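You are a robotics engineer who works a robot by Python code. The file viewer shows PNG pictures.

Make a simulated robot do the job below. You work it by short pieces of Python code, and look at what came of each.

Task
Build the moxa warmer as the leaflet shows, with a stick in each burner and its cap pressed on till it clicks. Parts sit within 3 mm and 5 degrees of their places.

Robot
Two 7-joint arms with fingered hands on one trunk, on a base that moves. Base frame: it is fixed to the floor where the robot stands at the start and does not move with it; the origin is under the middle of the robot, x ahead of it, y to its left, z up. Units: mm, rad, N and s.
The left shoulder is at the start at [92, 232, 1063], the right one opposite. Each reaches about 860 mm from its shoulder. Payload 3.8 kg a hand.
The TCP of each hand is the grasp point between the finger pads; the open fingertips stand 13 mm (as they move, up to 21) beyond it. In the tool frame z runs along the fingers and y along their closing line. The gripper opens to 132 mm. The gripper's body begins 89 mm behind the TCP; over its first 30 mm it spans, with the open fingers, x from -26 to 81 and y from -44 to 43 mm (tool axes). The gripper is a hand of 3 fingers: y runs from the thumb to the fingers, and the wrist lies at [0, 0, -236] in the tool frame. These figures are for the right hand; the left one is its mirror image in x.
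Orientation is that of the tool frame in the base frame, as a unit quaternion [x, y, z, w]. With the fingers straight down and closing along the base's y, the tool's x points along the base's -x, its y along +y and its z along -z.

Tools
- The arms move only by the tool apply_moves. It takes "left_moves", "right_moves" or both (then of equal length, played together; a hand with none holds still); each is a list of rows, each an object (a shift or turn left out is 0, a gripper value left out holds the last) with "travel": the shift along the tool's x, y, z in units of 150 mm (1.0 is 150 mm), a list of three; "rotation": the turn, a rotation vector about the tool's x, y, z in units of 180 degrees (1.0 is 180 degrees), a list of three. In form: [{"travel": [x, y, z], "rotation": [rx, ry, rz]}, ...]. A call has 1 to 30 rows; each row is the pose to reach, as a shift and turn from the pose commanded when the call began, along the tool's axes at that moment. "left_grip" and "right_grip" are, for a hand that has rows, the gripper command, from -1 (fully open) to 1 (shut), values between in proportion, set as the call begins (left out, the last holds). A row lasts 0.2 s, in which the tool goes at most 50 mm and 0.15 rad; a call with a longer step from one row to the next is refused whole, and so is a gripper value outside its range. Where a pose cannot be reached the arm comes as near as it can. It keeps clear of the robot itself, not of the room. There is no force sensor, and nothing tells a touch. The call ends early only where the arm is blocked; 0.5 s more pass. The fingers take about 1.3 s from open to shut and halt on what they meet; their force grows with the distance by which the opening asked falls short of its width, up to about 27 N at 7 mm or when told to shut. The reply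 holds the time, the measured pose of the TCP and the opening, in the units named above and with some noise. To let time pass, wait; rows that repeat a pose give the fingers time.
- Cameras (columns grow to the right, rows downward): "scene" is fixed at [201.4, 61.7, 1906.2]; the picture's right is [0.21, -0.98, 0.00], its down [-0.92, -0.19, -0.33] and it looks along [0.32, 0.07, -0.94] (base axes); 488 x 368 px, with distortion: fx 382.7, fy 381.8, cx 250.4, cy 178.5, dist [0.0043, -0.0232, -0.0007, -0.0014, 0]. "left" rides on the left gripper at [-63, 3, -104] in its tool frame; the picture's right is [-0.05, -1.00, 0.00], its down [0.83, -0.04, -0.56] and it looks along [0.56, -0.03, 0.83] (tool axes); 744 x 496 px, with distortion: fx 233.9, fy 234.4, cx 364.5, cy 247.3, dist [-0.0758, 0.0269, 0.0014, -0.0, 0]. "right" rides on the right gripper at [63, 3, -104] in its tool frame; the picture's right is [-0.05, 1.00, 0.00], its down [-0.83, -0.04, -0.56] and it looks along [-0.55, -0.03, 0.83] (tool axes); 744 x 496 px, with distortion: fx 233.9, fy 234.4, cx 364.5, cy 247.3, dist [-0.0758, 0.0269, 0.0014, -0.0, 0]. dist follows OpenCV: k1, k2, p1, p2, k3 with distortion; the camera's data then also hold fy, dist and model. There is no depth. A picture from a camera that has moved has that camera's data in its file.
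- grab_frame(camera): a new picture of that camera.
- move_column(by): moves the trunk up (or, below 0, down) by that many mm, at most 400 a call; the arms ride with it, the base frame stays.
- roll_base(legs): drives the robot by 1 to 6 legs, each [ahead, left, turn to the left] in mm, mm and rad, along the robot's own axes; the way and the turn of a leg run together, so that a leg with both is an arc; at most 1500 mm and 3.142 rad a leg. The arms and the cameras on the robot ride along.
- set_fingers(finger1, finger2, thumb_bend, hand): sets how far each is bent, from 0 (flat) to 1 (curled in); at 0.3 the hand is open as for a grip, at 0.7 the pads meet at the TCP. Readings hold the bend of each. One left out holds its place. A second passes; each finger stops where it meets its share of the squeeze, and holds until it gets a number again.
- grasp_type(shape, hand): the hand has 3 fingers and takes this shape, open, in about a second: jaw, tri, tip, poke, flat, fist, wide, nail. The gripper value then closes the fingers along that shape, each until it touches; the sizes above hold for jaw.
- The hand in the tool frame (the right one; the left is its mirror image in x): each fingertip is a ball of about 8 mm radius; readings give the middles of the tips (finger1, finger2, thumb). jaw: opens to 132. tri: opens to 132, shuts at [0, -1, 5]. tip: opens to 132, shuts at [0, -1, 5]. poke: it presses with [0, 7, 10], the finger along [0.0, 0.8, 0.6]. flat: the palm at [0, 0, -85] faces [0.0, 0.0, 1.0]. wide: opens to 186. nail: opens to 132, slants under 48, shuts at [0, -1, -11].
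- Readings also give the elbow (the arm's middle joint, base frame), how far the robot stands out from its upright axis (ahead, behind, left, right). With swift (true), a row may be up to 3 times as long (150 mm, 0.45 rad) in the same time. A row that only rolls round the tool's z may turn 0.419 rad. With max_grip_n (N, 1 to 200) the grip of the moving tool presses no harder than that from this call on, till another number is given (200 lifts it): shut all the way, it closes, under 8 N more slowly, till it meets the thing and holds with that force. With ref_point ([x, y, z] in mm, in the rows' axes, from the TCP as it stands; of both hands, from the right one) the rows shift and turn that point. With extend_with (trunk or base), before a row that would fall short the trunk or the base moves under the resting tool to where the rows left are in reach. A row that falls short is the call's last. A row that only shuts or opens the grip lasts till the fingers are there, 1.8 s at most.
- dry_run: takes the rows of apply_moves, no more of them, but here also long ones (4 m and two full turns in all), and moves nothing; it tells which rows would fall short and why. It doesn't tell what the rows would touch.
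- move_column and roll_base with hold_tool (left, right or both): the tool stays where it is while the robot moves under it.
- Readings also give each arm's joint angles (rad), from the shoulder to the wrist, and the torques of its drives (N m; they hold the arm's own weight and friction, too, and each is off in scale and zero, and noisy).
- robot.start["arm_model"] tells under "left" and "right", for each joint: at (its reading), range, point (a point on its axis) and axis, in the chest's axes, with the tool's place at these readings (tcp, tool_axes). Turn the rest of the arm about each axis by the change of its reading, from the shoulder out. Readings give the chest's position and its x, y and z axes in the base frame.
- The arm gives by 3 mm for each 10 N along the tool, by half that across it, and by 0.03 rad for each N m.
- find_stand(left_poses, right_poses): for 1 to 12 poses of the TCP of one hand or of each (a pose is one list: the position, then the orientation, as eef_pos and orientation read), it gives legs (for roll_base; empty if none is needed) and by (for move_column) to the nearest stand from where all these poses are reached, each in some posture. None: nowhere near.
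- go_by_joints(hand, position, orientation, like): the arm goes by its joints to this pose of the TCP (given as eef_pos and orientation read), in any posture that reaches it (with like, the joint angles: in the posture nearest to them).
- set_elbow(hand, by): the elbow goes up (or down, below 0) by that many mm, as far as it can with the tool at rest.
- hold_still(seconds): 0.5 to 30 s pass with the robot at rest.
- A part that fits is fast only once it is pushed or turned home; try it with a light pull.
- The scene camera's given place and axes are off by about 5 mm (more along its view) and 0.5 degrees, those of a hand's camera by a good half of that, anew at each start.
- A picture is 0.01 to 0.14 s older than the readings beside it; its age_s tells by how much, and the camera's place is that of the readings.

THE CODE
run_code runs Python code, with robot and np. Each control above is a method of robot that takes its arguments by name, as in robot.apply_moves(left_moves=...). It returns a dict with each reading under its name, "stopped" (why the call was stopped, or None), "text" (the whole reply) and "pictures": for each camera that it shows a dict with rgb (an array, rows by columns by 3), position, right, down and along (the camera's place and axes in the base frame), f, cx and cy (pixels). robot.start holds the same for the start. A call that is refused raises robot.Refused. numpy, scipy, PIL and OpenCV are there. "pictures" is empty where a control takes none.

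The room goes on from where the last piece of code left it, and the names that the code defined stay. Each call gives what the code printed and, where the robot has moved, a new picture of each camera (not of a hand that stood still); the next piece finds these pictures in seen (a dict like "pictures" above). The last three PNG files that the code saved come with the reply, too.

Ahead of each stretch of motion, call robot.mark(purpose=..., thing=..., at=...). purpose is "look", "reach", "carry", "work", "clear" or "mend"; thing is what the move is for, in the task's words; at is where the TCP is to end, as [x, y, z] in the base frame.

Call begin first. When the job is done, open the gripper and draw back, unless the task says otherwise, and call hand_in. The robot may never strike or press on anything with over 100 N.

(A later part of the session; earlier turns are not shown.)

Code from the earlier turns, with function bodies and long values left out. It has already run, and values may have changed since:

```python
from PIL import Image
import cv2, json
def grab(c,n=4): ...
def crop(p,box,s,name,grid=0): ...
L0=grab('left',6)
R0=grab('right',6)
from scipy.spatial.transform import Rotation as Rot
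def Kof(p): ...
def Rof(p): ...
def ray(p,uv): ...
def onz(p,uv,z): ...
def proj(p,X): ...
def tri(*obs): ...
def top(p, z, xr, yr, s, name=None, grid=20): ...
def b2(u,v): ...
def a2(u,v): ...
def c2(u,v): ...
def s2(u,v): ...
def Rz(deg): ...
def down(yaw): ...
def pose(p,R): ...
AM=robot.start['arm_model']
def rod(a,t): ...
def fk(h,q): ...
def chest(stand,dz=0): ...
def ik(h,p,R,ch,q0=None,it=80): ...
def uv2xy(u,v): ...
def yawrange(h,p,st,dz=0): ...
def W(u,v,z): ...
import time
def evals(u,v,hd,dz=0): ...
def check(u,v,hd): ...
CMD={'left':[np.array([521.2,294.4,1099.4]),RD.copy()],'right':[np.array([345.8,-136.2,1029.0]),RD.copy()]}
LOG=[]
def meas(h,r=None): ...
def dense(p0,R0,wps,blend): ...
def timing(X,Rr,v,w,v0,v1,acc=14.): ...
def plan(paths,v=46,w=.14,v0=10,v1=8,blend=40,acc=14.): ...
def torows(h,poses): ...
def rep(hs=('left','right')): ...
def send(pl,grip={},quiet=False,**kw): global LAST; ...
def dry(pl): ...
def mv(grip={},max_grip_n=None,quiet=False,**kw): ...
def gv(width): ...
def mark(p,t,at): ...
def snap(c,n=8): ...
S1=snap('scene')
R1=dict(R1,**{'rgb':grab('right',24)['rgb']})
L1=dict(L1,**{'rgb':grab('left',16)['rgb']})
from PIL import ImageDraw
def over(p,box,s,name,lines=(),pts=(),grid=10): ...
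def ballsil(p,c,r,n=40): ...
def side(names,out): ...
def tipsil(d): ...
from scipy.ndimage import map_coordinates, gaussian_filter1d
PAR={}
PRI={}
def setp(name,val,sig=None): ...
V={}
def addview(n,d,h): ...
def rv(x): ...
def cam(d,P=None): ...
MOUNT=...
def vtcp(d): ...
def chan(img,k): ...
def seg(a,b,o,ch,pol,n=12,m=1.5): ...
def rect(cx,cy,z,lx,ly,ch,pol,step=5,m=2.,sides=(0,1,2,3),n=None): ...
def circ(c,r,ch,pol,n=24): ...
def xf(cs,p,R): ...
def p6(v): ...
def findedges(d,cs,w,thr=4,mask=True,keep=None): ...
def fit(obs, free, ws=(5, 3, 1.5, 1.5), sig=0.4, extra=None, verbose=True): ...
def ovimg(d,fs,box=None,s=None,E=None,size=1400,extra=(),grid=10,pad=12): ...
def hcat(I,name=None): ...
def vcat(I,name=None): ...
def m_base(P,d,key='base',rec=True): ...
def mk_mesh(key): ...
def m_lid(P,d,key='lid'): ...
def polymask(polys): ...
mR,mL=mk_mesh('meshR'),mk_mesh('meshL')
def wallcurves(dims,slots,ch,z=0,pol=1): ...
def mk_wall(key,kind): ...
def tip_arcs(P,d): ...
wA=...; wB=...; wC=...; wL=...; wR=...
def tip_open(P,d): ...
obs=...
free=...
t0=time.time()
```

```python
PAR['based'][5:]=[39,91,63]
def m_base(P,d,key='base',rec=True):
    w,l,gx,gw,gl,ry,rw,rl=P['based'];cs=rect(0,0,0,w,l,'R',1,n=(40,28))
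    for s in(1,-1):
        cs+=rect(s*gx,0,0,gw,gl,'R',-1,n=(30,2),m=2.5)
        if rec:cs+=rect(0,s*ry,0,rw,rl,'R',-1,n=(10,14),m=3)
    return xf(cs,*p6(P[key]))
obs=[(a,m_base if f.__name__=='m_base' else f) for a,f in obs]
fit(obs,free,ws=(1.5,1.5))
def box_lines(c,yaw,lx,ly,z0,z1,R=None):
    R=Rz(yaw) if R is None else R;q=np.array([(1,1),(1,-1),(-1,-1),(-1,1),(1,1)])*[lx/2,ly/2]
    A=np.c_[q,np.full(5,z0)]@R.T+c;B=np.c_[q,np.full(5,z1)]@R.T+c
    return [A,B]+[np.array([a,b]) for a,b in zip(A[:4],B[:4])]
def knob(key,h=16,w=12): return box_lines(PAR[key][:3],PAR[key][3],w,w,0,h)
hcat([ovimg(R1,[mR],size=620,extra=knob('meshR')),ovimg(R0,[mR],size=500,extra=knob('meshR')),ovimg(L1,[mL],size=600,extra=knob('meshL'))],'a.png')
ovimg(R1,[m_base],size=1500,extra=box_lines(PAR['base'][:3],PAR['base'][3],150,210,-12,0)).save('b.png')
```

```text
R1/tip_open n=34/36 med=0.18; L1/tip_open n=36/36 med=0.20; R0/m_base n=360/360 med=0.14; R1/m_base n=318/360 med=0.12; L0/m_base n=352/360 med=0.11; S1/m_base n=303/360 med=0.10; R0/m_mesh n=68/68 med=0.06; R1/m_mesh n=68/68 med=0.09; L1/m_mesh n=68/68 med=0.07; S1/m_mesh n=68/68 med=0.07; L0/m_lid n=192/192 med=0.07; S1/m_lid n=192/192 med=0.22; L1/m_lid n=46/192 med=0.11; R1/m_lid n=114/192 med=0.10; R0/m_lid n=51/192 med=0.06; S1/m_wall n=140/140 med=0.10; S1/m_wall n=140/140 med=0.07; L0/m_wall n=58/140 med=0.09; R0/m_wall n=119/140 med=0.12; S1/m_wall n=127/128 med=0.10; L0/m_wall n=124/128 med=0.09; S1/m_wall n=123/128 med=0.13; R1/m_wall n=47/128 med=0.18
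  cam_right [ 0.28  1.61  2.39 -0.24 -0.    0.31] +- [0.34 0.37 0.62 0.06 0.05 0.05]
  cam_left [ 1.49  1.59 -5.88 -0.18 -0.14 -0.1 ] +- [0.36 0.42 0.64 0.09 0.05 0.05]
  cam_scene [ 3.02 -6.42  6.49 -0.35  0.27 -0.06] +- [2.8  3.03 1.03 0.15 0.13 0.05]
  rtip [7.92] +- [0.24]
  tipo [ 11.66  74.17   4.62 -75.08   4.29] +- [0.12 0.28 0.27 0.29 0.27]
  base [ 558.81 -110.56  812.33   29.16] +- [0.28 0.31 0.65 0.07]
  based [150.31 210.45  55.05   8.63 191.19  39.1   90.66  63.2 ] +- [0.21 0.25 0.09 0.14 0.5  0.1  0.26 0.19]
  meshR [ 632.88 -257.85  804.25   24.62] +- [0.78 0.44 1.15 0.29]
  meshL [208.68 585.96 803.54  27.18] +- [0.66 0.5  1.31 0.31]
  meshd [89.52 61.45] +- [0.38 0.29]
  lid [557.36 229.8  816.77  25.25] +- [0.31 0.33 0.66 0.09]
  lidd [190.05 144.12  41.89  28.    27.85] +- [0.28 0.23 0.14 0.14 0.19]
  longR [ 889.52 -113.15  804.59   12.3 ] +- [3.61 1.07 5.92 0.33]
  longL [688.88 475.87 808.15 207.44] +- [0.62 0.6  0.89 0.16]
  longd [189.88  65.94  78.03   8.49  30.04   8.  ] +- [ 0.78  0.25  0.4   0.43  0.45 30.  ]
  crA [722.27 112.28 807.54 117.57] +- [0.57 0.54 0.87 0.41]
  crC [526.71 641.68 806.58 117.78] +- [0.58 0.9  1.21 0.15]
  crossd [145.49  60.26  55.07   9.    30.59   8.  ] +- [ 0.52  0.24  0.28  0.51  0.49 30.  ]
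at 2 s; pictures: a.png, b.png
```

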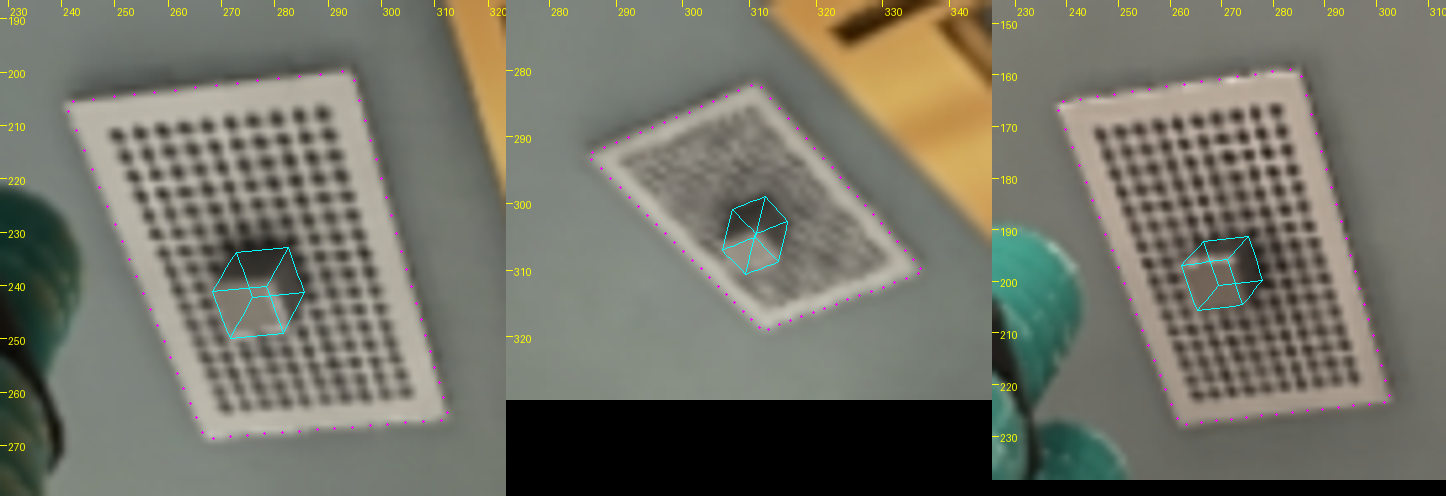

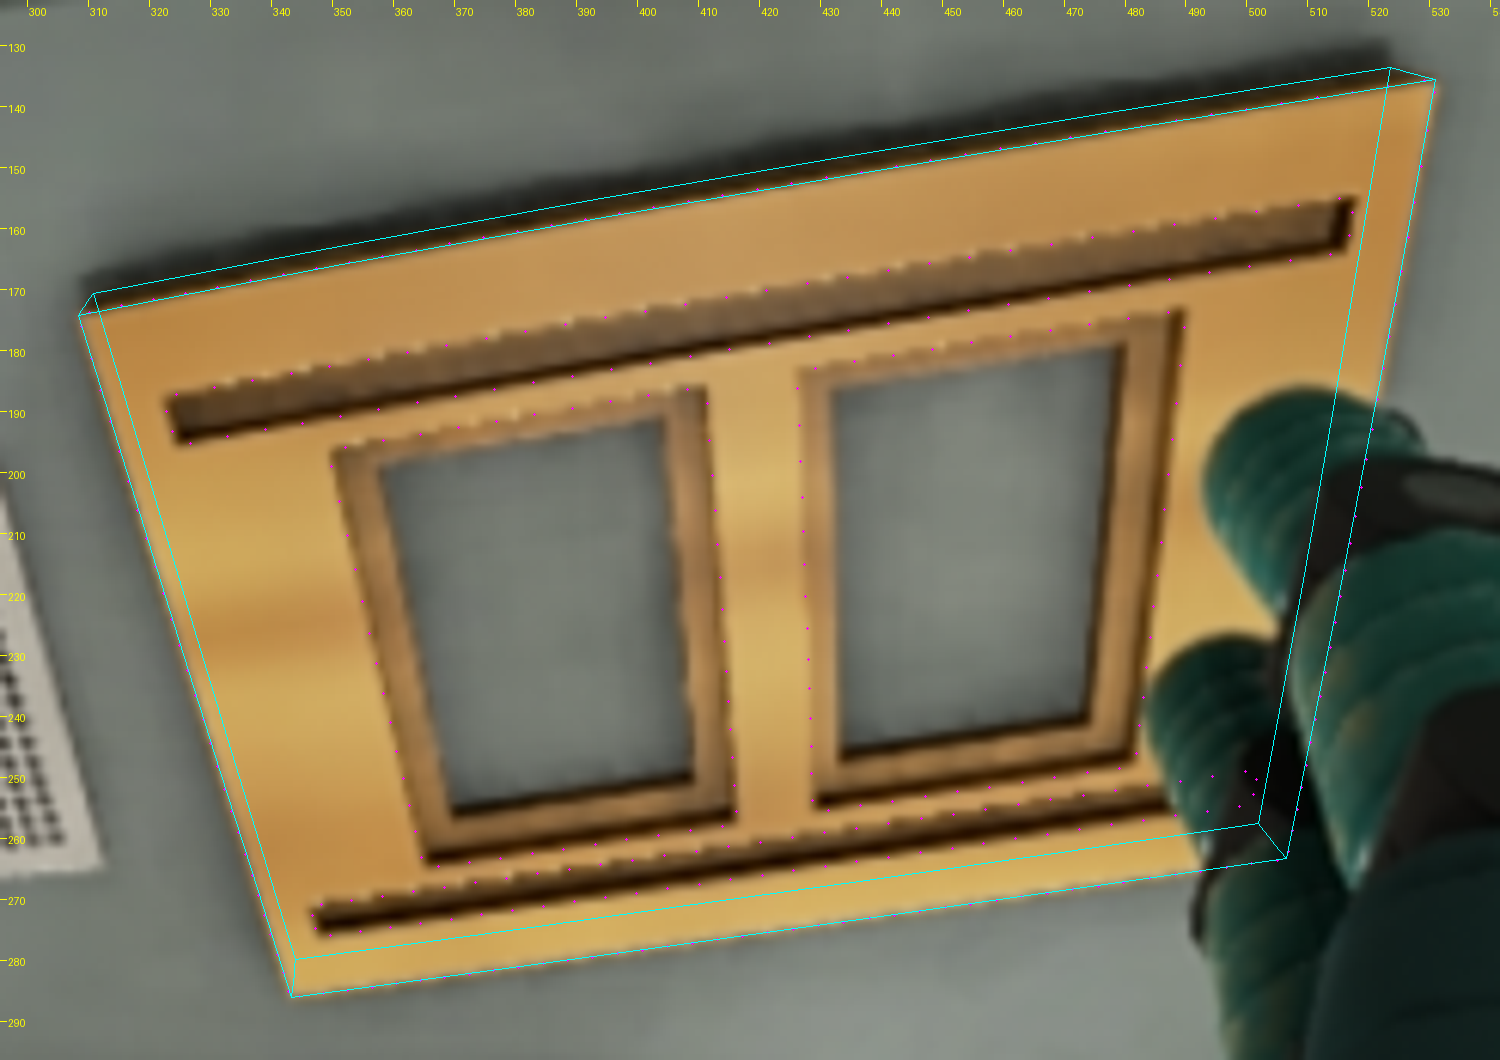

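```python
mark('reach','meshes',(632.9,-257.9,850))
for h in('right','left'):
    LAST=robot.grasp_type(shape='tip',hand=h);print(h,LAST[h+'_fingertips'],LAST[h+'_bend'],LAST[h+'_grip_width'])
pr=PAR['meshR'];pl_=PAR['meshL']
mv(right=[((pr[0],pr[1],852),down(pr[3]))],left=[((pl_[0],pl_[1],852),down(pl_[3]))],grip={'right':gv(30),'left':gv(30)})
for h in('right','left'):print(h,LAST[h+'_fingertips'],LAST[h+'_bend'],LAST[h+'_grip_width'])
R2=snap('right',12);L2=snap('left',12);addview('R2',R2,'right');addview('L2',L2,'left')
def tipballs(d):
    p,R=vtcp(d);return [ballsil(cam(d),p+R@np.array(t),8,20) for t in d['tips']]
ovimg(R2,[mR,m_base],box=(200,40,744,400),extra=knob('meshR')+tipballs(R2)).save('a.png');ovimg(L2,[mL],box=(200,80,540,340),extra=knob('meshL')+tipballs(L2)).save('b.png')
for d in(R2,L2):
    p,R=vtcp(d);print(p,p-d['cmd'][0],np.degrees(Rot.from_matrix(R@d['cmd'][1].T).as_rotvec()))
```

```text
right [[12.5, 73.9, 4.6], [-12.0, 74.2, 5.1], [-0.4, -75.1, 3.7]] [0.3, 0.3, 0.3] 132.2
left [[-11.4, 73.4, 4.9], [12.1, 74.5, 4.9], [0.1, -75.8, 4.2]] [0.3, 0.3, 0.3] 131.9
left pos [250.1 542.3 910.4] dp [ 41.42 -43.66  58.4 ] drot(deg) [ 0.14 -0.08 -4.23] w 54.7 q [2.037, 2.562, -1.534, 2.114, -1.286, 1.58, -1.171]
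right pos [ 590.4 -231.9  883. ] dp [-42.48  25.95  31.  ] drot(deg) [-0.11 -0.02 -0.86] w 54.0 q [1.916, 1.129, -1.134, 1.463, 1.627, -1.703, -1.208]
right [[11.9, 29.5, 6.7], [-12.1, 29.3, 6.3], [0.1, -41.4, 3.6]] [0.57, 0.57, 0.51] 54.0
left [[-11.9, 30.5, 6.3], [12.0, 30.2, 5.6], [0.5, -42.1, 5.0]] [0.56, 0.56, 0.51] 54.7
[ 590.52 -230.57  884.73] [-42.35  27.28  32.73] [ 0.05 -0.12 -0.86]
[249.06 543.21 910.85] [ 40.38 -42.75  58.85] [ 0.22  0.06 -4.13]
at 6 s; pictures: scene, right, left, a.png, b.png
```

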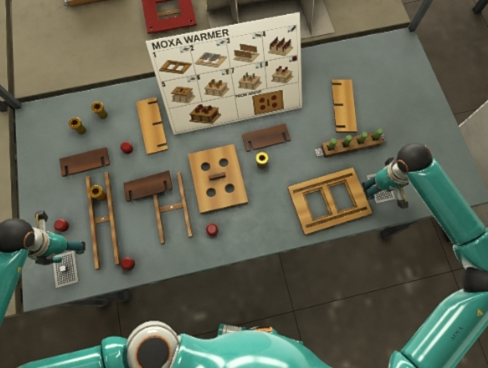

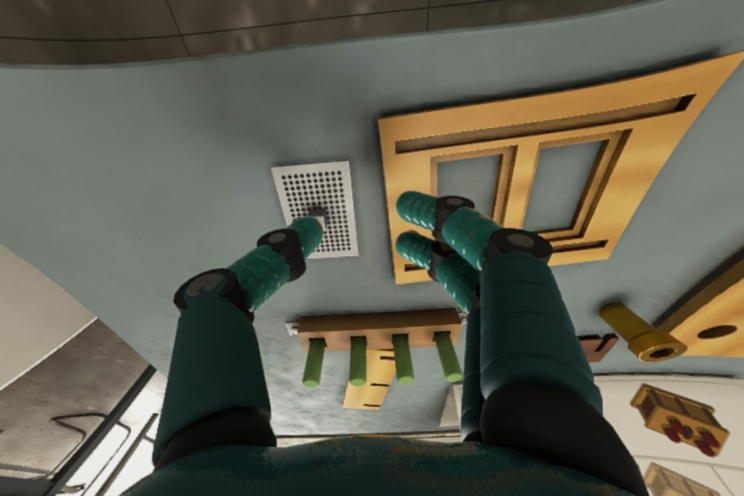

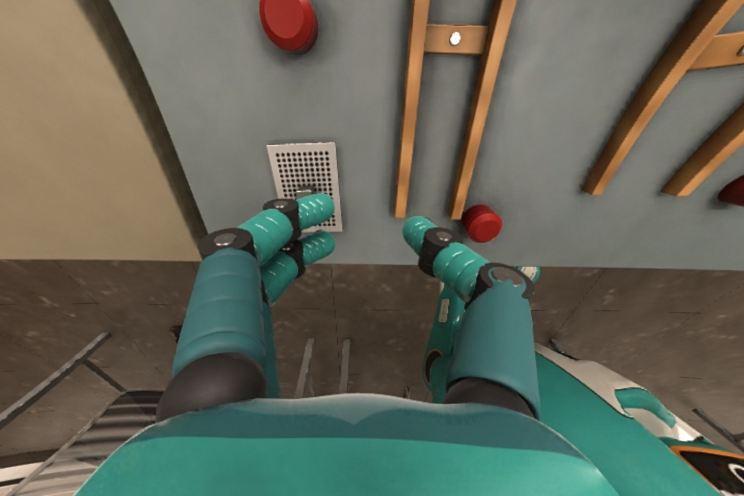

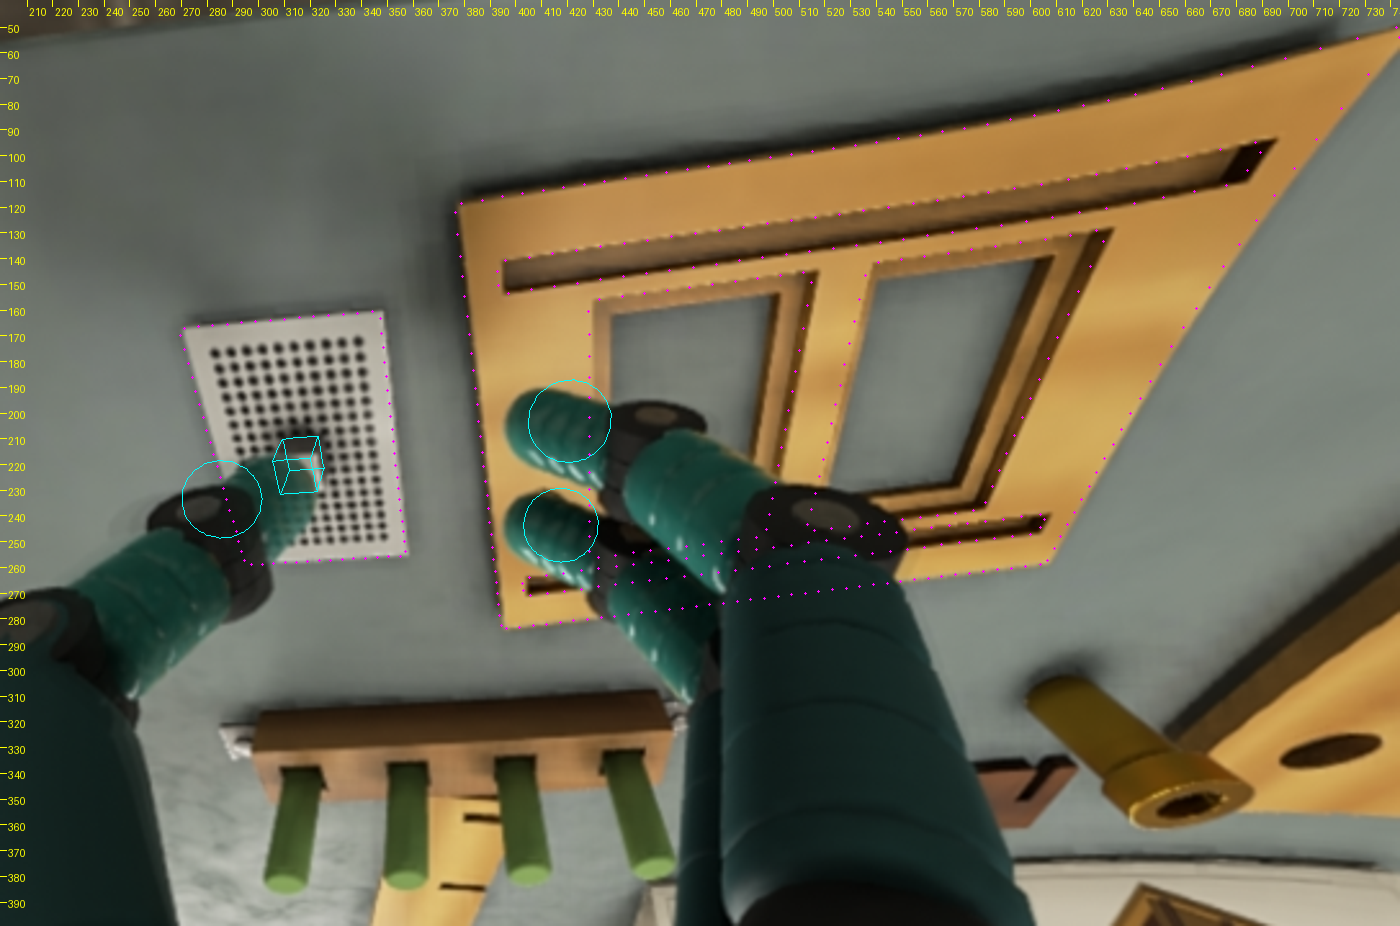

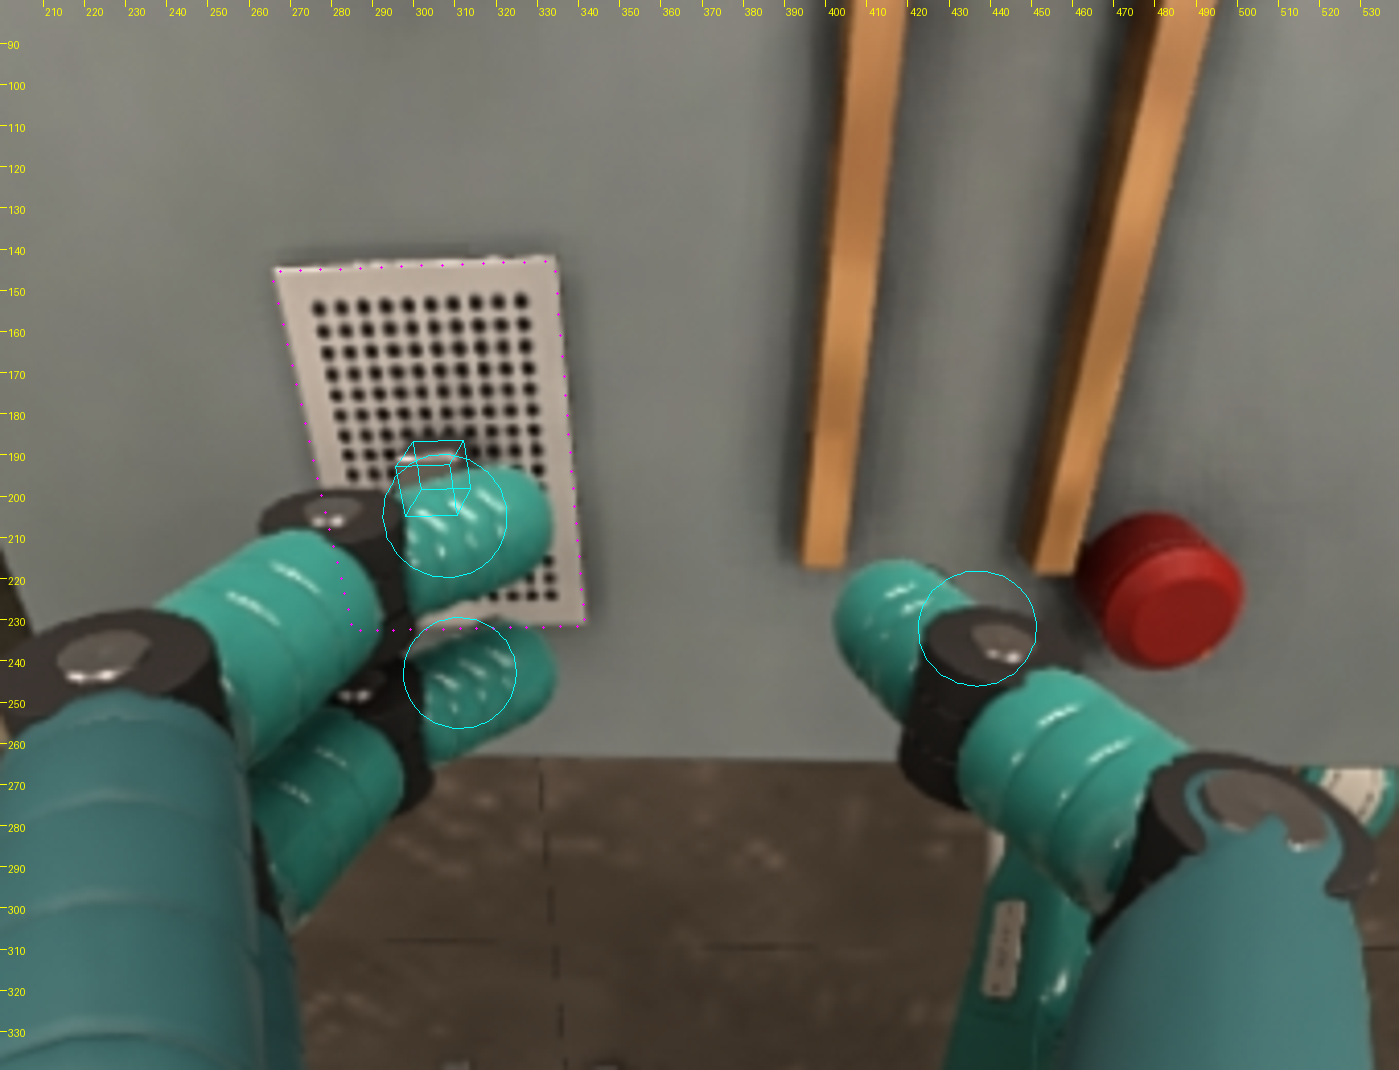

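```python
print(LAST['text']);print([k for k in LAST])
for h in('left','right'):
    print(h,np.array(torows(h,[tuple(CMD[h])])[0]['travel']))
p0=LOG[-2][1]
for h in('left','right'):
    a=p0[h][0];b=CMD[h][0];m=vtcp(V['L2' if h=='left' else 'R2'])[0];s=(m-a)@(b-a)/((b-a)@(b-a));print(h,s,m-(a+s*(b-a)))
```

```text
time: 5.8
left_eef_pos: [250.1, 542.3, 910.4]
left_orientation: [-0.199, 0.98, 0.001, 0.001]
left_grip_width: 54.7
left_shape: tip
left_bend: [0.56, 0.56, 0.51]
left_fingertips: [[-11.9, 30.5, 6.3], [12.0, 30.2, 5.6], [0.5, -42.1, 5.0]]
left_joint angles: [2.037, 2.562, -1.534, 2.114, -1.286, 1.58, -1.171]
left_joint torques: [-1.16, 0.45, 5.76, -0.71, -0.09, -0.1, 0.13]
left_elbow: [-49.9, 512.0, 1134.3]
left hand out of reach, approached as far as the arm can: row 4 (row 4: joint 2 at its end (1 is at the shoulder); short by 14.0 mm and 0.017 rad)
right_eef_pos: [590.4, -231.9, 883.0]
right_orientation: [-0.206, 0.979, -0.001, 0.0]
right_grip_width: 54.0
right_shape: tip
right_bend: [0.57, 0.57, 0.51]
right_fingertips: [[11.9, 29.5, 6.7], [-12.1, 29.3, 6.3], [0.1, -41.4, 3.6]]
right_joint angles: [1.916, 1.129, -1.134, 1.463, 1.627, -1.703, -1.208]
right_joint torques: [14.45, 4.64, 5.76, -0.41, 0.11, -0.03, 0.04]
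right_elbow: [360.2, -417.1, 1081.0]
left joints allow a turn about the tool's z of: [1.745, -4.189]
right joints allow a turn about the tool's z of: [4.189, -1.745]
trunk travel left (down, up): [-350.0, 132.0]
robot x, y, heading: [1.1, -0.8, -0.002]
stands out: [642.0, 280.0, 611.0, 487.0]
chest position: [46.7, 0.9, 1049.0]
chest axes: [[0.8737, 0.0, -0.4865], [0.0, 1.0, -0.0001], [0.4865, 0.0001, 0.8737]]
['stopped', 'text', 'time', 'left_eef_pos', 'left_orientation', 'left_grip_width', 'left_shape', 'left_bend', 'left_fingertips', 'left_joint angles', 'left_joint torques', 'left_elbow', 'left hand out of reach, approached as far as the arm can', 'right_eef_pos', 'right_orientation', 'right_grip_width', 'right_shape', 'right_bend', 'right_fingertips', 'right_joint angles', 'right_joint torques', 'right_elbow', "left joints allow a turn about the tool's z of", "right joints allow a turn about the tool's z of", 'trunk travel left (down, up)', 'robot x, y, heading', 'stands out', 'chest position', 'chest axes', 'pictures']
left [0. 0. 0.]
right [0. 0. 0.]
left 0.5568160183619146 [-0.09 -0.22 -0.1 ]
right 0.6142610606613749 [1.19 1.11 0.71]
at 6 s; pictures: none, as the robot has not moved
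```

```python
CMD={h:[x.copy() for x in LOG[-2][1][h]] for h in CMD}
pl=plan({'right':[((pr[0],pr[1],852),down(pr[3]))],'left':[((pl_[0],pl_[1],852),down(pl_[3]))]})
print(len(pl['left']),pl['left'][3][0],pl['right'][3][0])
CMD['right']=[np.array(x) for x in pl['right'][3]]
def cmd_probe(h):
    r=robot.dry_run(**{h+'_moves':[{'travel':[0,0,0],'rotation':[0,0,0]}]});k=[k for k in r if 'fingertips' in k][0];return np.array(r[k])
for h,d in(('right',R2),('left',L2)):
    T=cmd_probe(h);p,R=vtcp(d);print(h,'true tcp',p,'probe',(T-np.array(LAST[h+'_fingertips'])@R.T).mean(0))
CMD['left']=list(vtcp(L2))
dry(plan({'left':[((pl_[0],pl_[1],852),down(pl_[3])),((pl_[0],pl_[1],821),)]}))
ch=chest((0,0,0));rng=np.random.default_rng(0);lo,hi=np.array(AM['left']['range']).T
for k in range(14):
    q,e,mg,el=ik('left',(pl_[0],pl_[1],821),down(27),ch,np.array(LAST['left_joint angles'])+rng.normal(size=7)*.7,80)
    print('%.1f %.2f'%(e,mg),q,el.round())
```

```text
7 [243.15 549.74 902.2 ] [ 590.85 -232.59  882.9 ]
right true tcp [ 590.52 -230.57  884.73] probe [ 591.3  -231.99  883.53]
left true tcp [249.06 543.21 910.85] probe [250.95 542.02 910.94]
5 rows: left hand would fall short: row 1, 2, 3, 4, 5 (row 1: joint 2 at its end (1 is at the shoulder); short by 12.0 mm and 0.017 rad; another posture of the arm reaches the last pose; with extend_with the robot looks for a place from which the rows are in reach)
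left fingertips at the last pose, as now bent (base frame): [[210.0, 611.0, 815.0], [189.0, 600.0, 815.0], [224.0, 558.0, 816.0]]
0.0 0.00 [ 1.25  2.56 -1.57  2.07 -1.02  0.85 -1.47] [   0.  477. 1242.]
0.0 0.00 [ 1.25  2.56 -1.57  2.07 -1.02  0.85 -1.47] [   0.  477. 1242.]
0.0 0.00 [ 1.25  2.56 -1.57  2.07 -1.02  0.85 -1.47] [   0.  477. 1242.]
0.0 0.00 [ 1.25  2.56 -1.57  2.07 -1.02  0.85 -1.47] [   0.  477. 1242.]
0.0 0.00 [ 1.25  2.56 -1.57  2.07 -1.02  0.85 -1.47] [   0.  477. 1242.]
0.0 0.00 [ 1.25  2.56 -1.57  2.07 -1.02  0.85 -1.47] [   0.  477. 1242.]
0.0 0.00 [ 1.25  2.56 -1.57  2.07 -1.02  0.85 -1.47] [   0.  477. 1242.]
0.0 0.00 [ 1.25  2.56 -1.57  2.07 -1.02  0.85 -1.47] [   0.  477. 1242.]
0.0 0.00 [ 1.25  2.56 -1.57  2.07 -1.02  0.85 -1.47] [   0.  477. 1242.]
0.0 0.00 [ 1.25  2.56 -1.57  2.07 -1.02  0.85 -1.47] [   0.  477. 1242.]
0.0 0.00 [ 1.25  2.56 -1.57  2.07 -1.02  0.85 -1.47] [   0.  477. 1242.]
0.0 0.00 [ 1.25  2.56 -1.57  2.07 -1.02  0.85 -1.47] [   0.  477. 1242.]
0.0 0.00 [ 1.25  2.56 -1.57  2.07 -1.02  0.85 -1.47] [   0.  477. 1242.]
0.0 0.00 [ 1.25  2.56 -1.57  2.07 -1.02  0.85 -1.47] [   0.  477. 1242.]
at 6 s; pictures: scene
```

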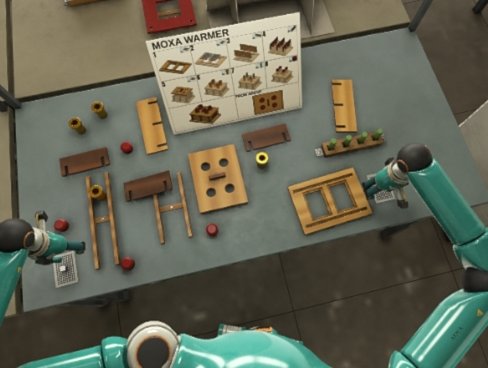

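```python
from scipy.optimize import minimize
def bestmargin(h,p,R,ch,q0):
    lo,hi=np.array(AM[h]['range']).T;pc=ch[1].T@(np.array(p,float)-ch[0]);Rc=ch[1].T@R
    def eq(x):
        P,Q,_,_=fk(h,x[:7]);return np.r_[(pc-P)/300,Rot.from_matrix(Rc@Q.T).as_rotvec()]
    r=minimize(lambda x:-x[7],np.r_[q0,0],constraints=[{'type':'eq','fun':eq},{'type':'ineq','fun':lambda x:np.r_[x[:7]-lo-x[7],hi-x[:7]-x[7]]}],method='SLSQP')
    return r.x[7].round(2),r.x[:7],(ch[1]@fk(h,r.x[:7])[2][3]+ch[0]).round(),r.success
q0=np.array(LAST['left_joint angles'])
for hd in(0,5,12):
  for dz in(0,50,100):
    print(hd,dz,bestmargin('left',(pl_[0],pl_[1],830),down(27),chest((0,0,hd),dz),q0))
R2['mask']=polymask([[(325,215),(325,240),(275,300),(280,440),(455,430),(455,310),(392,250),(392,195),(415,187),(470,195),(550,230),(660,496),(100,496),(170,285),(255,235),(300,210)]])
L2['mask']=polymask([[(338,195),(338,255),(280,310),(280,395),(440,395),(440,290),(400,240),(405,212),(450,222),(530,275),(548,410),(680,496),(60,496),(155,410),(195,235),(265,195),(300,188)]])
for n in('R2','L2'):setp('v_'+n,np.zeros(6),[1.5]*3+[.3]*3)
fit([('R2',m_base),('R2',mR),('R2',m_lid),('L2',mL)],['v_R2','v_L2'],ws=(3,2,1.5),verbose=2)
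```

```text
0 0 (np.float64(-0.01), array([ 1.3 ,  2.58, -1.57,  2.07, -1.04,  0.9 , -1.46]), array([  -9.,  476., 1239.]), True)
0 50 (np.float64(0.1), array([ 1.08,  2.47, -1.57,  2.07, -0.98,  0.66, -1.49]), array([  38.,  488., 1291.]), True)
0 100 (np.float64(0.23), array([ 0.95,  2.34, -1.57,  2.04, -1.  ,  0.5 , -1.46]), array([  72.,  507., 1321.]), True)
5 0 (np.float64(0.1), array([ 1.56,  2.47, -1.57,  2.06, -1.22,  1.08, -1.3 ]), array([ -48.,  505., 1196.]), True)
5 50 (np.float64(0.19), array([ 1.34,  2.38, -1.57,  2.06, -1.2 ,  0.85, -1.3 ]), array([ -11.,  513., 1256.]), True)
5 100 (np.float64(0.3), array([ 1.18,  2.26, -1.57,  2.03, -1.24,  0.67, -1.26]), array([  24.,  528., 1294.]), True)
12 0 (np.float64(0.29), array([ 1.75,  2.28, -1.57,  2.04, -1.32,  1.22, -1.19]), array([ -70.,  532., 1161.]), True)
12 50 (np.float64(0.36), array([ 1.56,  2.21, -1.57,  2.03, -1.34,  1.02, -1.17]), array([ -46.,  539., 1216.]), True)
12 100 (np.float64(0.45), array([ 1.41,  2.12, -1.57,  2.01, -1.39,  0.86, -1.13]), array([ -19.,  549., 1257.]), True)
R2/m_base n=248/360 med=0.13; R2/m_mesh n=54/68 med=0.08; R2/m_lid n=48/192 med=0.10; L2/m_mesh n=45/68 med=0.14
  v_R2 [ 0.18 -0.75 -0.   -0.05 -0.1  -0.04] +- [0.27 0.12 0.16 0.06 0.05 0.03]
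  v_L2 [-0.62 -0.08  0.33 -0.07 -0.04 -0.05] +- [0.9  0.93 0.95 0.23 0.22 0.22]
at 6 s; pictures: none, as the robot has not moved
```

```python
import re
def send(pl,grip={},quiet=False,check=True,**kw):
    global LAST
    N=len(next(iter(pl.values())))
    if check:
        ix=np.unique(np.linspace(0,N-1,min(N,30)).round().astype(int))
        r=robot.dry_run(**{h+'_moves':torows(h,[pl[h][i] for i in ix]) for h in pl})
        if 'every row is in reach' not in r['text']: print(N,r['text']);raise RuntimeError('dry run failed')
    k=int(np.ceil(N/30));n=int(np.ceil(N/k))
    for i in range(0,N,n):
        a={h+'_moves':torows(h,pl[h][i:i+n]) for h in pl}
        if i==0:a.update({h+'_grip':float(g) for h,g in grip.items()})
        r=robot.apply_moves(**a,**kw);LAST=r
        for h in pl: CMD[h]=[np.array(x) for x in pl[h][i:i+n][-1]]
        bad=[k for k in r if 'reach' in k or 'short' in k or 'block' in k]
        if r['stopped'] or bad:
            print('STOPPED',r['stopped']);print(r['text'])
            m=re.search(r'row (\d+)',r['text'])
            for h in pl:
                CMD[h]=[np.array(x) for x in pl[h][i+int(m.group(1))-1]] if m and not r['stopped'] and not any(k.startswith(h) for k in bad) else list(meas(h))
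            LOG.append((r,{h:[x.copy() for x in CMD[h]] for h in CMD}));raise RuntimeError('stopped')
        LOG.append((r,{h:[x.copy() for x in CMD[h]] for h in CMD}))
    if not quiet:rep(pl)
    return r
def rep(hs=('left','right')):
    for h in hs:
        p,R=meas(h);print(h,'pos',p,'dp',p-CMD[h][0],'drot',np.degrees(Rot.from_matrix(R@CMD[h][1].T).as_rotvec()),'w',LAST[h+'_grip_width'],'tips',LAST[h+'_fingertips'],'q',np.array(LAST[h+'_joint angles']),'tau',LAST[h+'_joint torques'])
def addview(n,d,h):
    d['h']=h;d['name']=n;d['Rg']=Rof(d);V[n]=d;setp('v_'+n,np.zeros(6),[.5]*3+[.08]*3 if h!='scene' else 1e-3)
for n in V:
    if V[n]['h']!='scene':PRI['v_'+n]=(np.zeros(6),np.array([.5]*3+[.08]*3))
obs+= [('R2',m_base),('R2',mR),('R2',m_lid),('L2',mL)];free+=['v_R2','v_L2']
fit(obs,free,ws=(1.5,),verbose=2)
def look(n,h,k=12):
    d=snap(h,k);addview(n,d,h)
    if h!='scene':
        p,R=vtcp(d);print(n,'cam-tcp',p,'-cmd',p-d['cmd'][0],np.degrees(Rot.from_matrix(R@d['cmd'][1].T).as_rotvec()))
    return d
pr=PAR['meshR']
mark('reach','mesh',(pr[0],pr[1],842))
mv(right=[((pr[0],pr[1],842),down(pr[3]))])
R3=look('R3','right')
ovimg(R3,[mR],box=(220,90,540,330),extra=knob('meshR')+tipballs(R3)).save('a.png')
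```

```text
R1/tip_open n=34/36 med=0.15; L1/tip_open n=36/36 med=0.17; R0/m_base n=360/360 med=0.12; R1/m_base n=318/360 med=0.10; L0/m_base n=352/360 med=0.10; S1/m_base n=303/360 med=0.10; R0/m_mesh n=68/68 med=0.05; R1/m_mesh n=68/68 med=0.08; L1/m_mesh n=68/68 med=0.06; S1/m_mesh n=68/68 med=0.07; L0/m_lid n=192/192 med=0.06; S1/m_lid n=192/192 med=0.22; L1/m_lid n=46/192 med=0.11; R1/m_lid n=114/192 med=0.07; R0/m_lid n=51/192 med=0.06; S1/m_wall n=140/140 med=0.10; S1/m_wall n=140/140 med=0.08; L0/m_wall n=58/140 med=0.07; R0/m_wall n=119/140 med=0.12; S1/m_wall n=127/128 med=0.10; L0/m_wall n=124/128 med=0.09; S1/m_wall n=123/128 med=0.13; R1/m_wall n=47/128 med=0.18; R2/m_base n=248/360 med=0.10; R2/m_mesh n=55/68 med=0.06; R2/m_lid n=48/192 med=0.09; L2/m_mesh n=45/68 med=0.12
  cam_right [-0.19  1.64  2.31 -0.24  0.01  0.33] +- [0.44 0.46 0.69 0.07 0.07 0.07]
  cam_left [ 1.45  2.24 -5.77 -0.08 -0.16 -0.07] +- [0.47 0.53 0.73 0.12 0.08 0.07]
  cam_scene [ 2.63 -4.28  6.31 -0.24  0.29 -0.05] +- [2.8  3.45 1.11 0.18 0.13 0.06]
  rtip [7.92] +- [0.24]
  tipo [ 11.66  74.09   4.67 -75.15   4.25] +- [0.12 0.29 0.27 0.29 0.27]
  base [ 558.76 -110.59  812.49   29.15] +- [0.3  0.32 0.64 0.07]
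  based [150.19 210.59  55.03   8.71 191.23  39.1   90.85  63.22] +- [0.2  0.25 0.08 0.1  0.39 0.08 0.21 0.16]
  meshR [ 632.99 -257.95  804.06   24.58] +- [0.56 0.39 0.84 0.2 ]
  meshL [209.04 586.13 803.01  27.16] +- [0.65 0.54 1.21 0.23]
  meshd [89.61 61.47] +- [0.32 0.24]
  lid [557.35 229.83 817.2   25.25] +- [0.39 0.41 0.66 0.1 ]
  lidd [190.06 144.08  41.9   28.    27.87] +- [0.31 0.25 0.14 0.13 0.18]
  longR [ 889.6  -113.27  805.17   12.24] +- [3.65 1.1  5.92 0.33]
  longL [689.02 475.89 808.74 207.41] +- [0.76 0.74 0.91 0.16]
  longd [190.12  65.95  78.13   8.5   30.02   8.  ] +- [ 0.83  0.26  0.42  0.43  0.45 30.  ]
  crA [722.47 112.3  807.64 117.56] +- [0.62 0.58 0.88 0.41]
  crC [526.77 641.42 807.38 117.79] +- [0.72 0.99 1.27 0.16]
  crossd [145.4   60.25  55.02   9.01  30.58   8.  ] +- [ 0.52  0.24  0.28  0.51  0.49 30.  ]
  v_R0 [ 0.24  0.57  0.08 -0.02  0.06  0.05] +- [0.38 0.38 0.39 0.06 0.06 0.05]
  v_R1 [-0.13 -0.05 -0.01  0.04 -0.01 -0.02] +- [0.35 0.32 0.34 0.06 0.05 0.05]
  v_L0 [-0.19  0.03  0.21 -0.01 -0.01 -0.06] +- [0.42 0.41 0.41 0.07 0.07 0.07]
  v_L1 [ 0.41 -0.1  -0.21  0.03  0.02  0.06] +- [0.4  0.4  0.4  0.07 0.06 0.07]
  v_S1 [ 0. -0. -0. -0.  0. -0.] +- [0. 0. 0. 0. 0. 0.]
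  v_R2 [ 0.17 -0.56 -0.07 -0.03 -0.05 -0.03] +- [0.36 0.33 0.36 0.06 0.06 0.05]
  v_L2 [-0.22  0.08  0.05 -0.02 -0.02 -0.01] +- [0.41 0.41 0.47 0.07 0.07 0.08]
right pos [ 632.6 -257.6  843.1] dp [-0.39  0.35  1.1 ] drot [ 0.    0.   -0.35] w 28.7 tips [[11.8, 22.5, 5.1], [-11.9, 23.4, 4.4], [0.7, -23.9, 3.8]] q [ 1.87  1.05 -1.16  1.23  1.56 -1.64 -1.4 ] tau [15.48, 5.56, 5.37, 0.39, -0.03, 0.1, 0.12]
R3 cam-tcp [ 633.52 -258.04  843.13] -cmd [ 0.53 -0.09  1.13] [ 0.16 -0.07 -0.29]
at 7 s; pictures: scene, right, left, a.png
```

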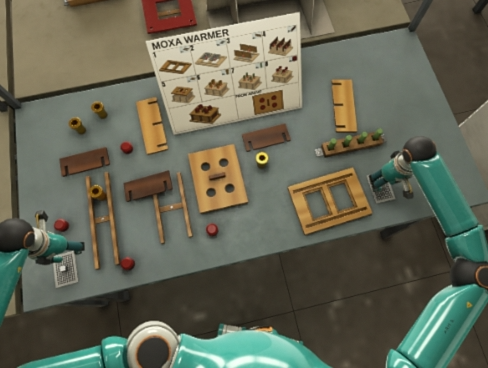

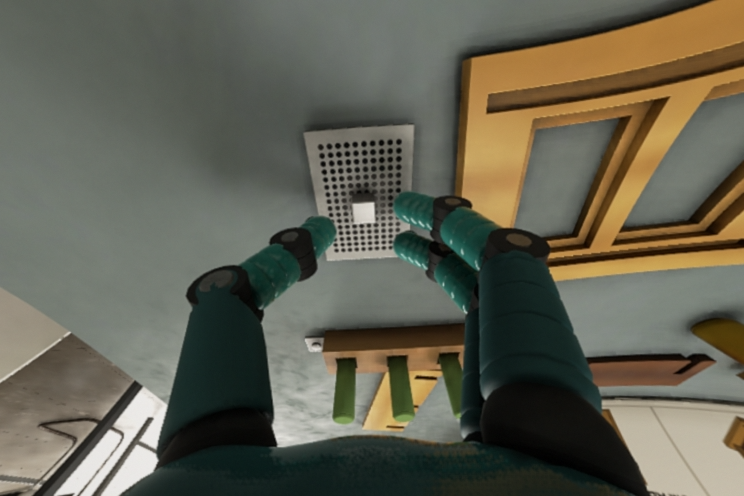

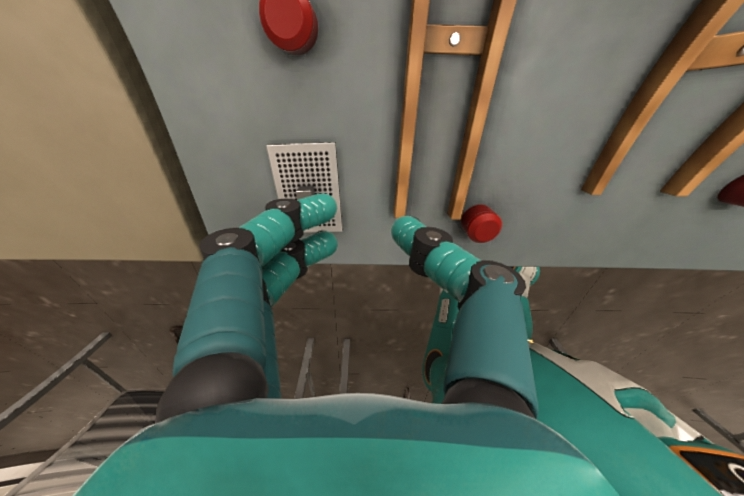

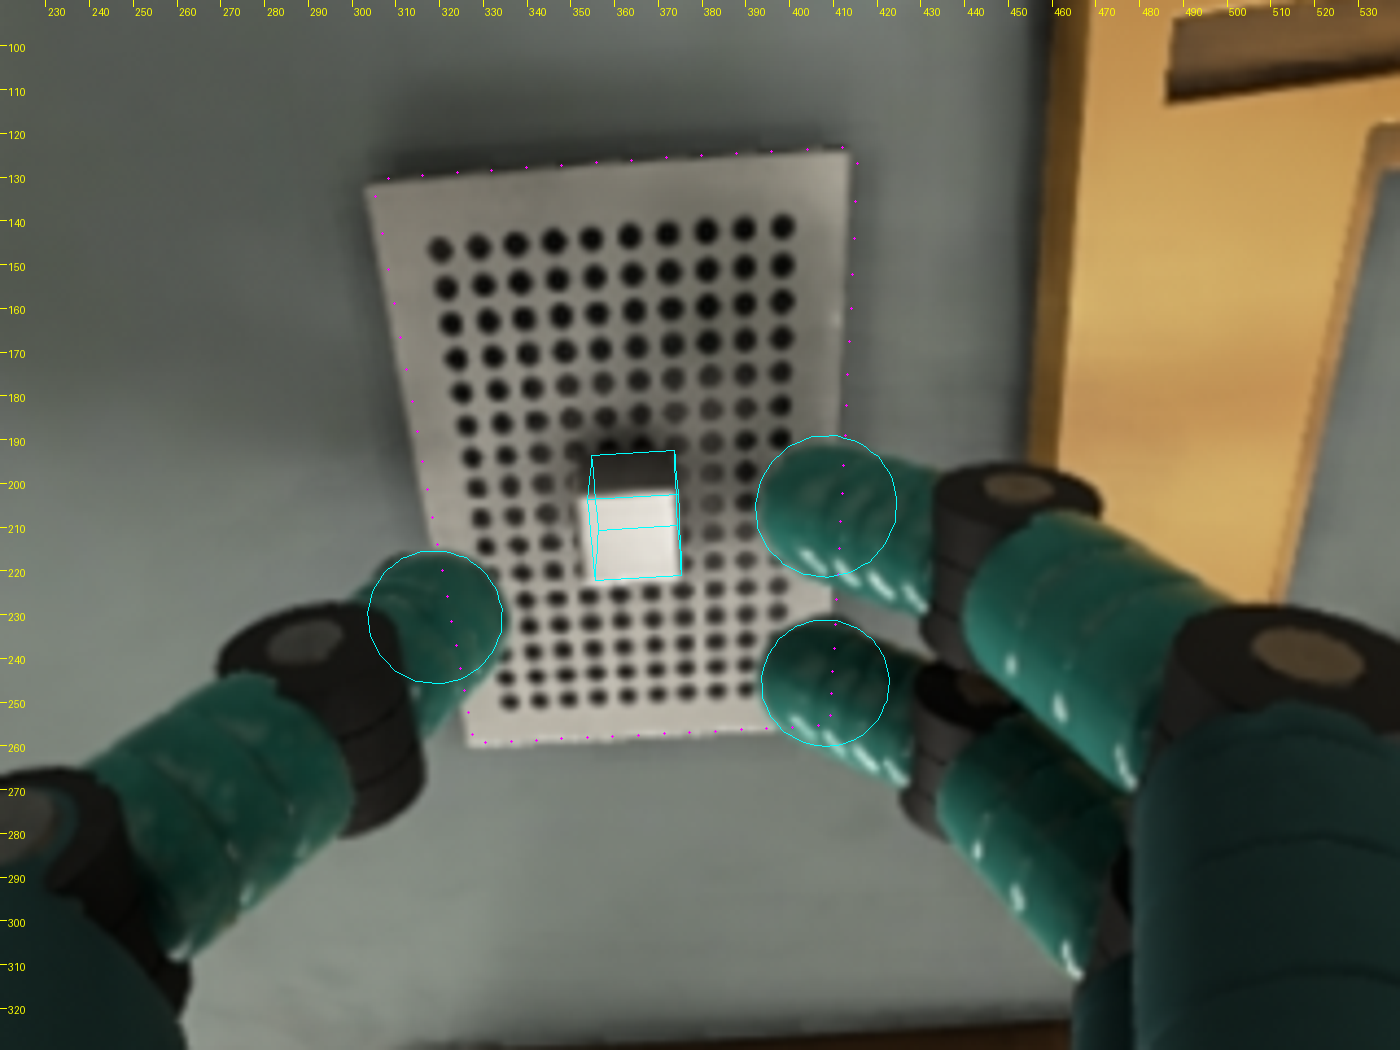

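```python
def ttcp(d,P=None):
    P=P or PAR;t,M=MOUNT[d['h']];c=P['cam_'+d['h']];k=cam(d,P);R=np.array([k['right'],k['down'],k['along']]).T@(M@rv(c[3:])).T
    return k['position']-R@(t+M@c[:3]),R
def armerr(d,show=True):
    p,R=ttcp(d);e=p-d['cmd'][0];r=np.degrees(Rot.from_matrix(R@d['cmd'][1].T).as_rotvec())
    if show:print(d['name'],'true',p,'err',e,r)
    return e,r
def automask(d,grow=3):
    f=d['rgb'].astype(np.float32);m=((f[...,1]-f[...,0]>14)&(f[...,2]-f[...,0]>10)&(f[...,1]>1.25*f[...,0])).astype(np.uint8)
    m=cv2.morphologyEx(m,cv2.MORPH_OPEN,np.ones((3,3)));m=cv2.morphologyEx(m,cv2.MORPH_CLOSE,cv2.getStructuringElement(cv2.MORPH_ELLIPSE,(33,33)))
    d['mask']=cv2.dilate(m,np.ones((2*grow+1,2*grow+1)))
automask(R3)
fit([('R3',mR),('R3',m_base)],['v_R3'],ws=(3,1.5),verbose=2)
e,r=armerr(R3)
g=np.r_[pr[:2],817.8]-e
mark('reach','mesh',g)
mv(right=[(g,down(pr[3]-r[2]))],v=20,v1=5)
def grip(h,g,N=None,quiet=False):
    gs={h:g} if isinstance(h,str) else h
    return send({k:[tuple(CMD[k])] for k in gs},gs,quiet,check=False,**({'max_grip_n':N} if N else {}))
grip('right',1,7)
R4=look('R4','right')
ovimg(R4,[mR],box=(220,90,540,330),extra=knob('meshR')+tipballs(R4)).save('a.png')
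```

```text
R3/m_mesh n=45/68 med=0.18; R3/m_base n=192/360 med=0.12
  v_R3 [-0.52  0.57 -0.61  0.04  0.02  0.05] +- [0.18 0.12 0.17 0.06 0.05 0.03]
R3 true [ 632.92 -257.45  842.49] err [-0.07  0.51  0.49] [ 0.19 -0.02 -0.32]
right pos [ 633.5 -257.6  816.7] dp [ 0.44  0.86 -0.61] drot [-0.14  0.09 -0.2 ] w 28.7 tips [[11.8, 22.5, 5.1], [-11.9, 23.4, 4.4], [0.7, -23.9, 3.8]] q [ 1.83  1.04 -1.18  1.23  1.55 -1.59 -1.4 ] tau [15.44, 6.28, 5.46, 0.33, 0.06, -0.04, 0.12]
right pos [ 633.6 -257.8  817. ] dp [ 0.54  0.66 -0.31] drot [ 0.   0.  -0.2] w 8.3 tips [[11.7, 12.7, 5.0], [-12.5, 13.0, 5.1], [0.2, -10.9, 4.4]] q [ 1.83  1.04 -1.18  1.23  1.55 -1.59 -1.4 ] tau [14.86, 5.5, 5.45, 0.04, 0.04, 0.06, 0.07]
R4 cam-tcp [ 634.67 -258.17  818.46] -cmd [1.61 0.29 1.14] [ 0.09  0.08 -0.15]
at 10 s; pictures: scene, right, a.png
```

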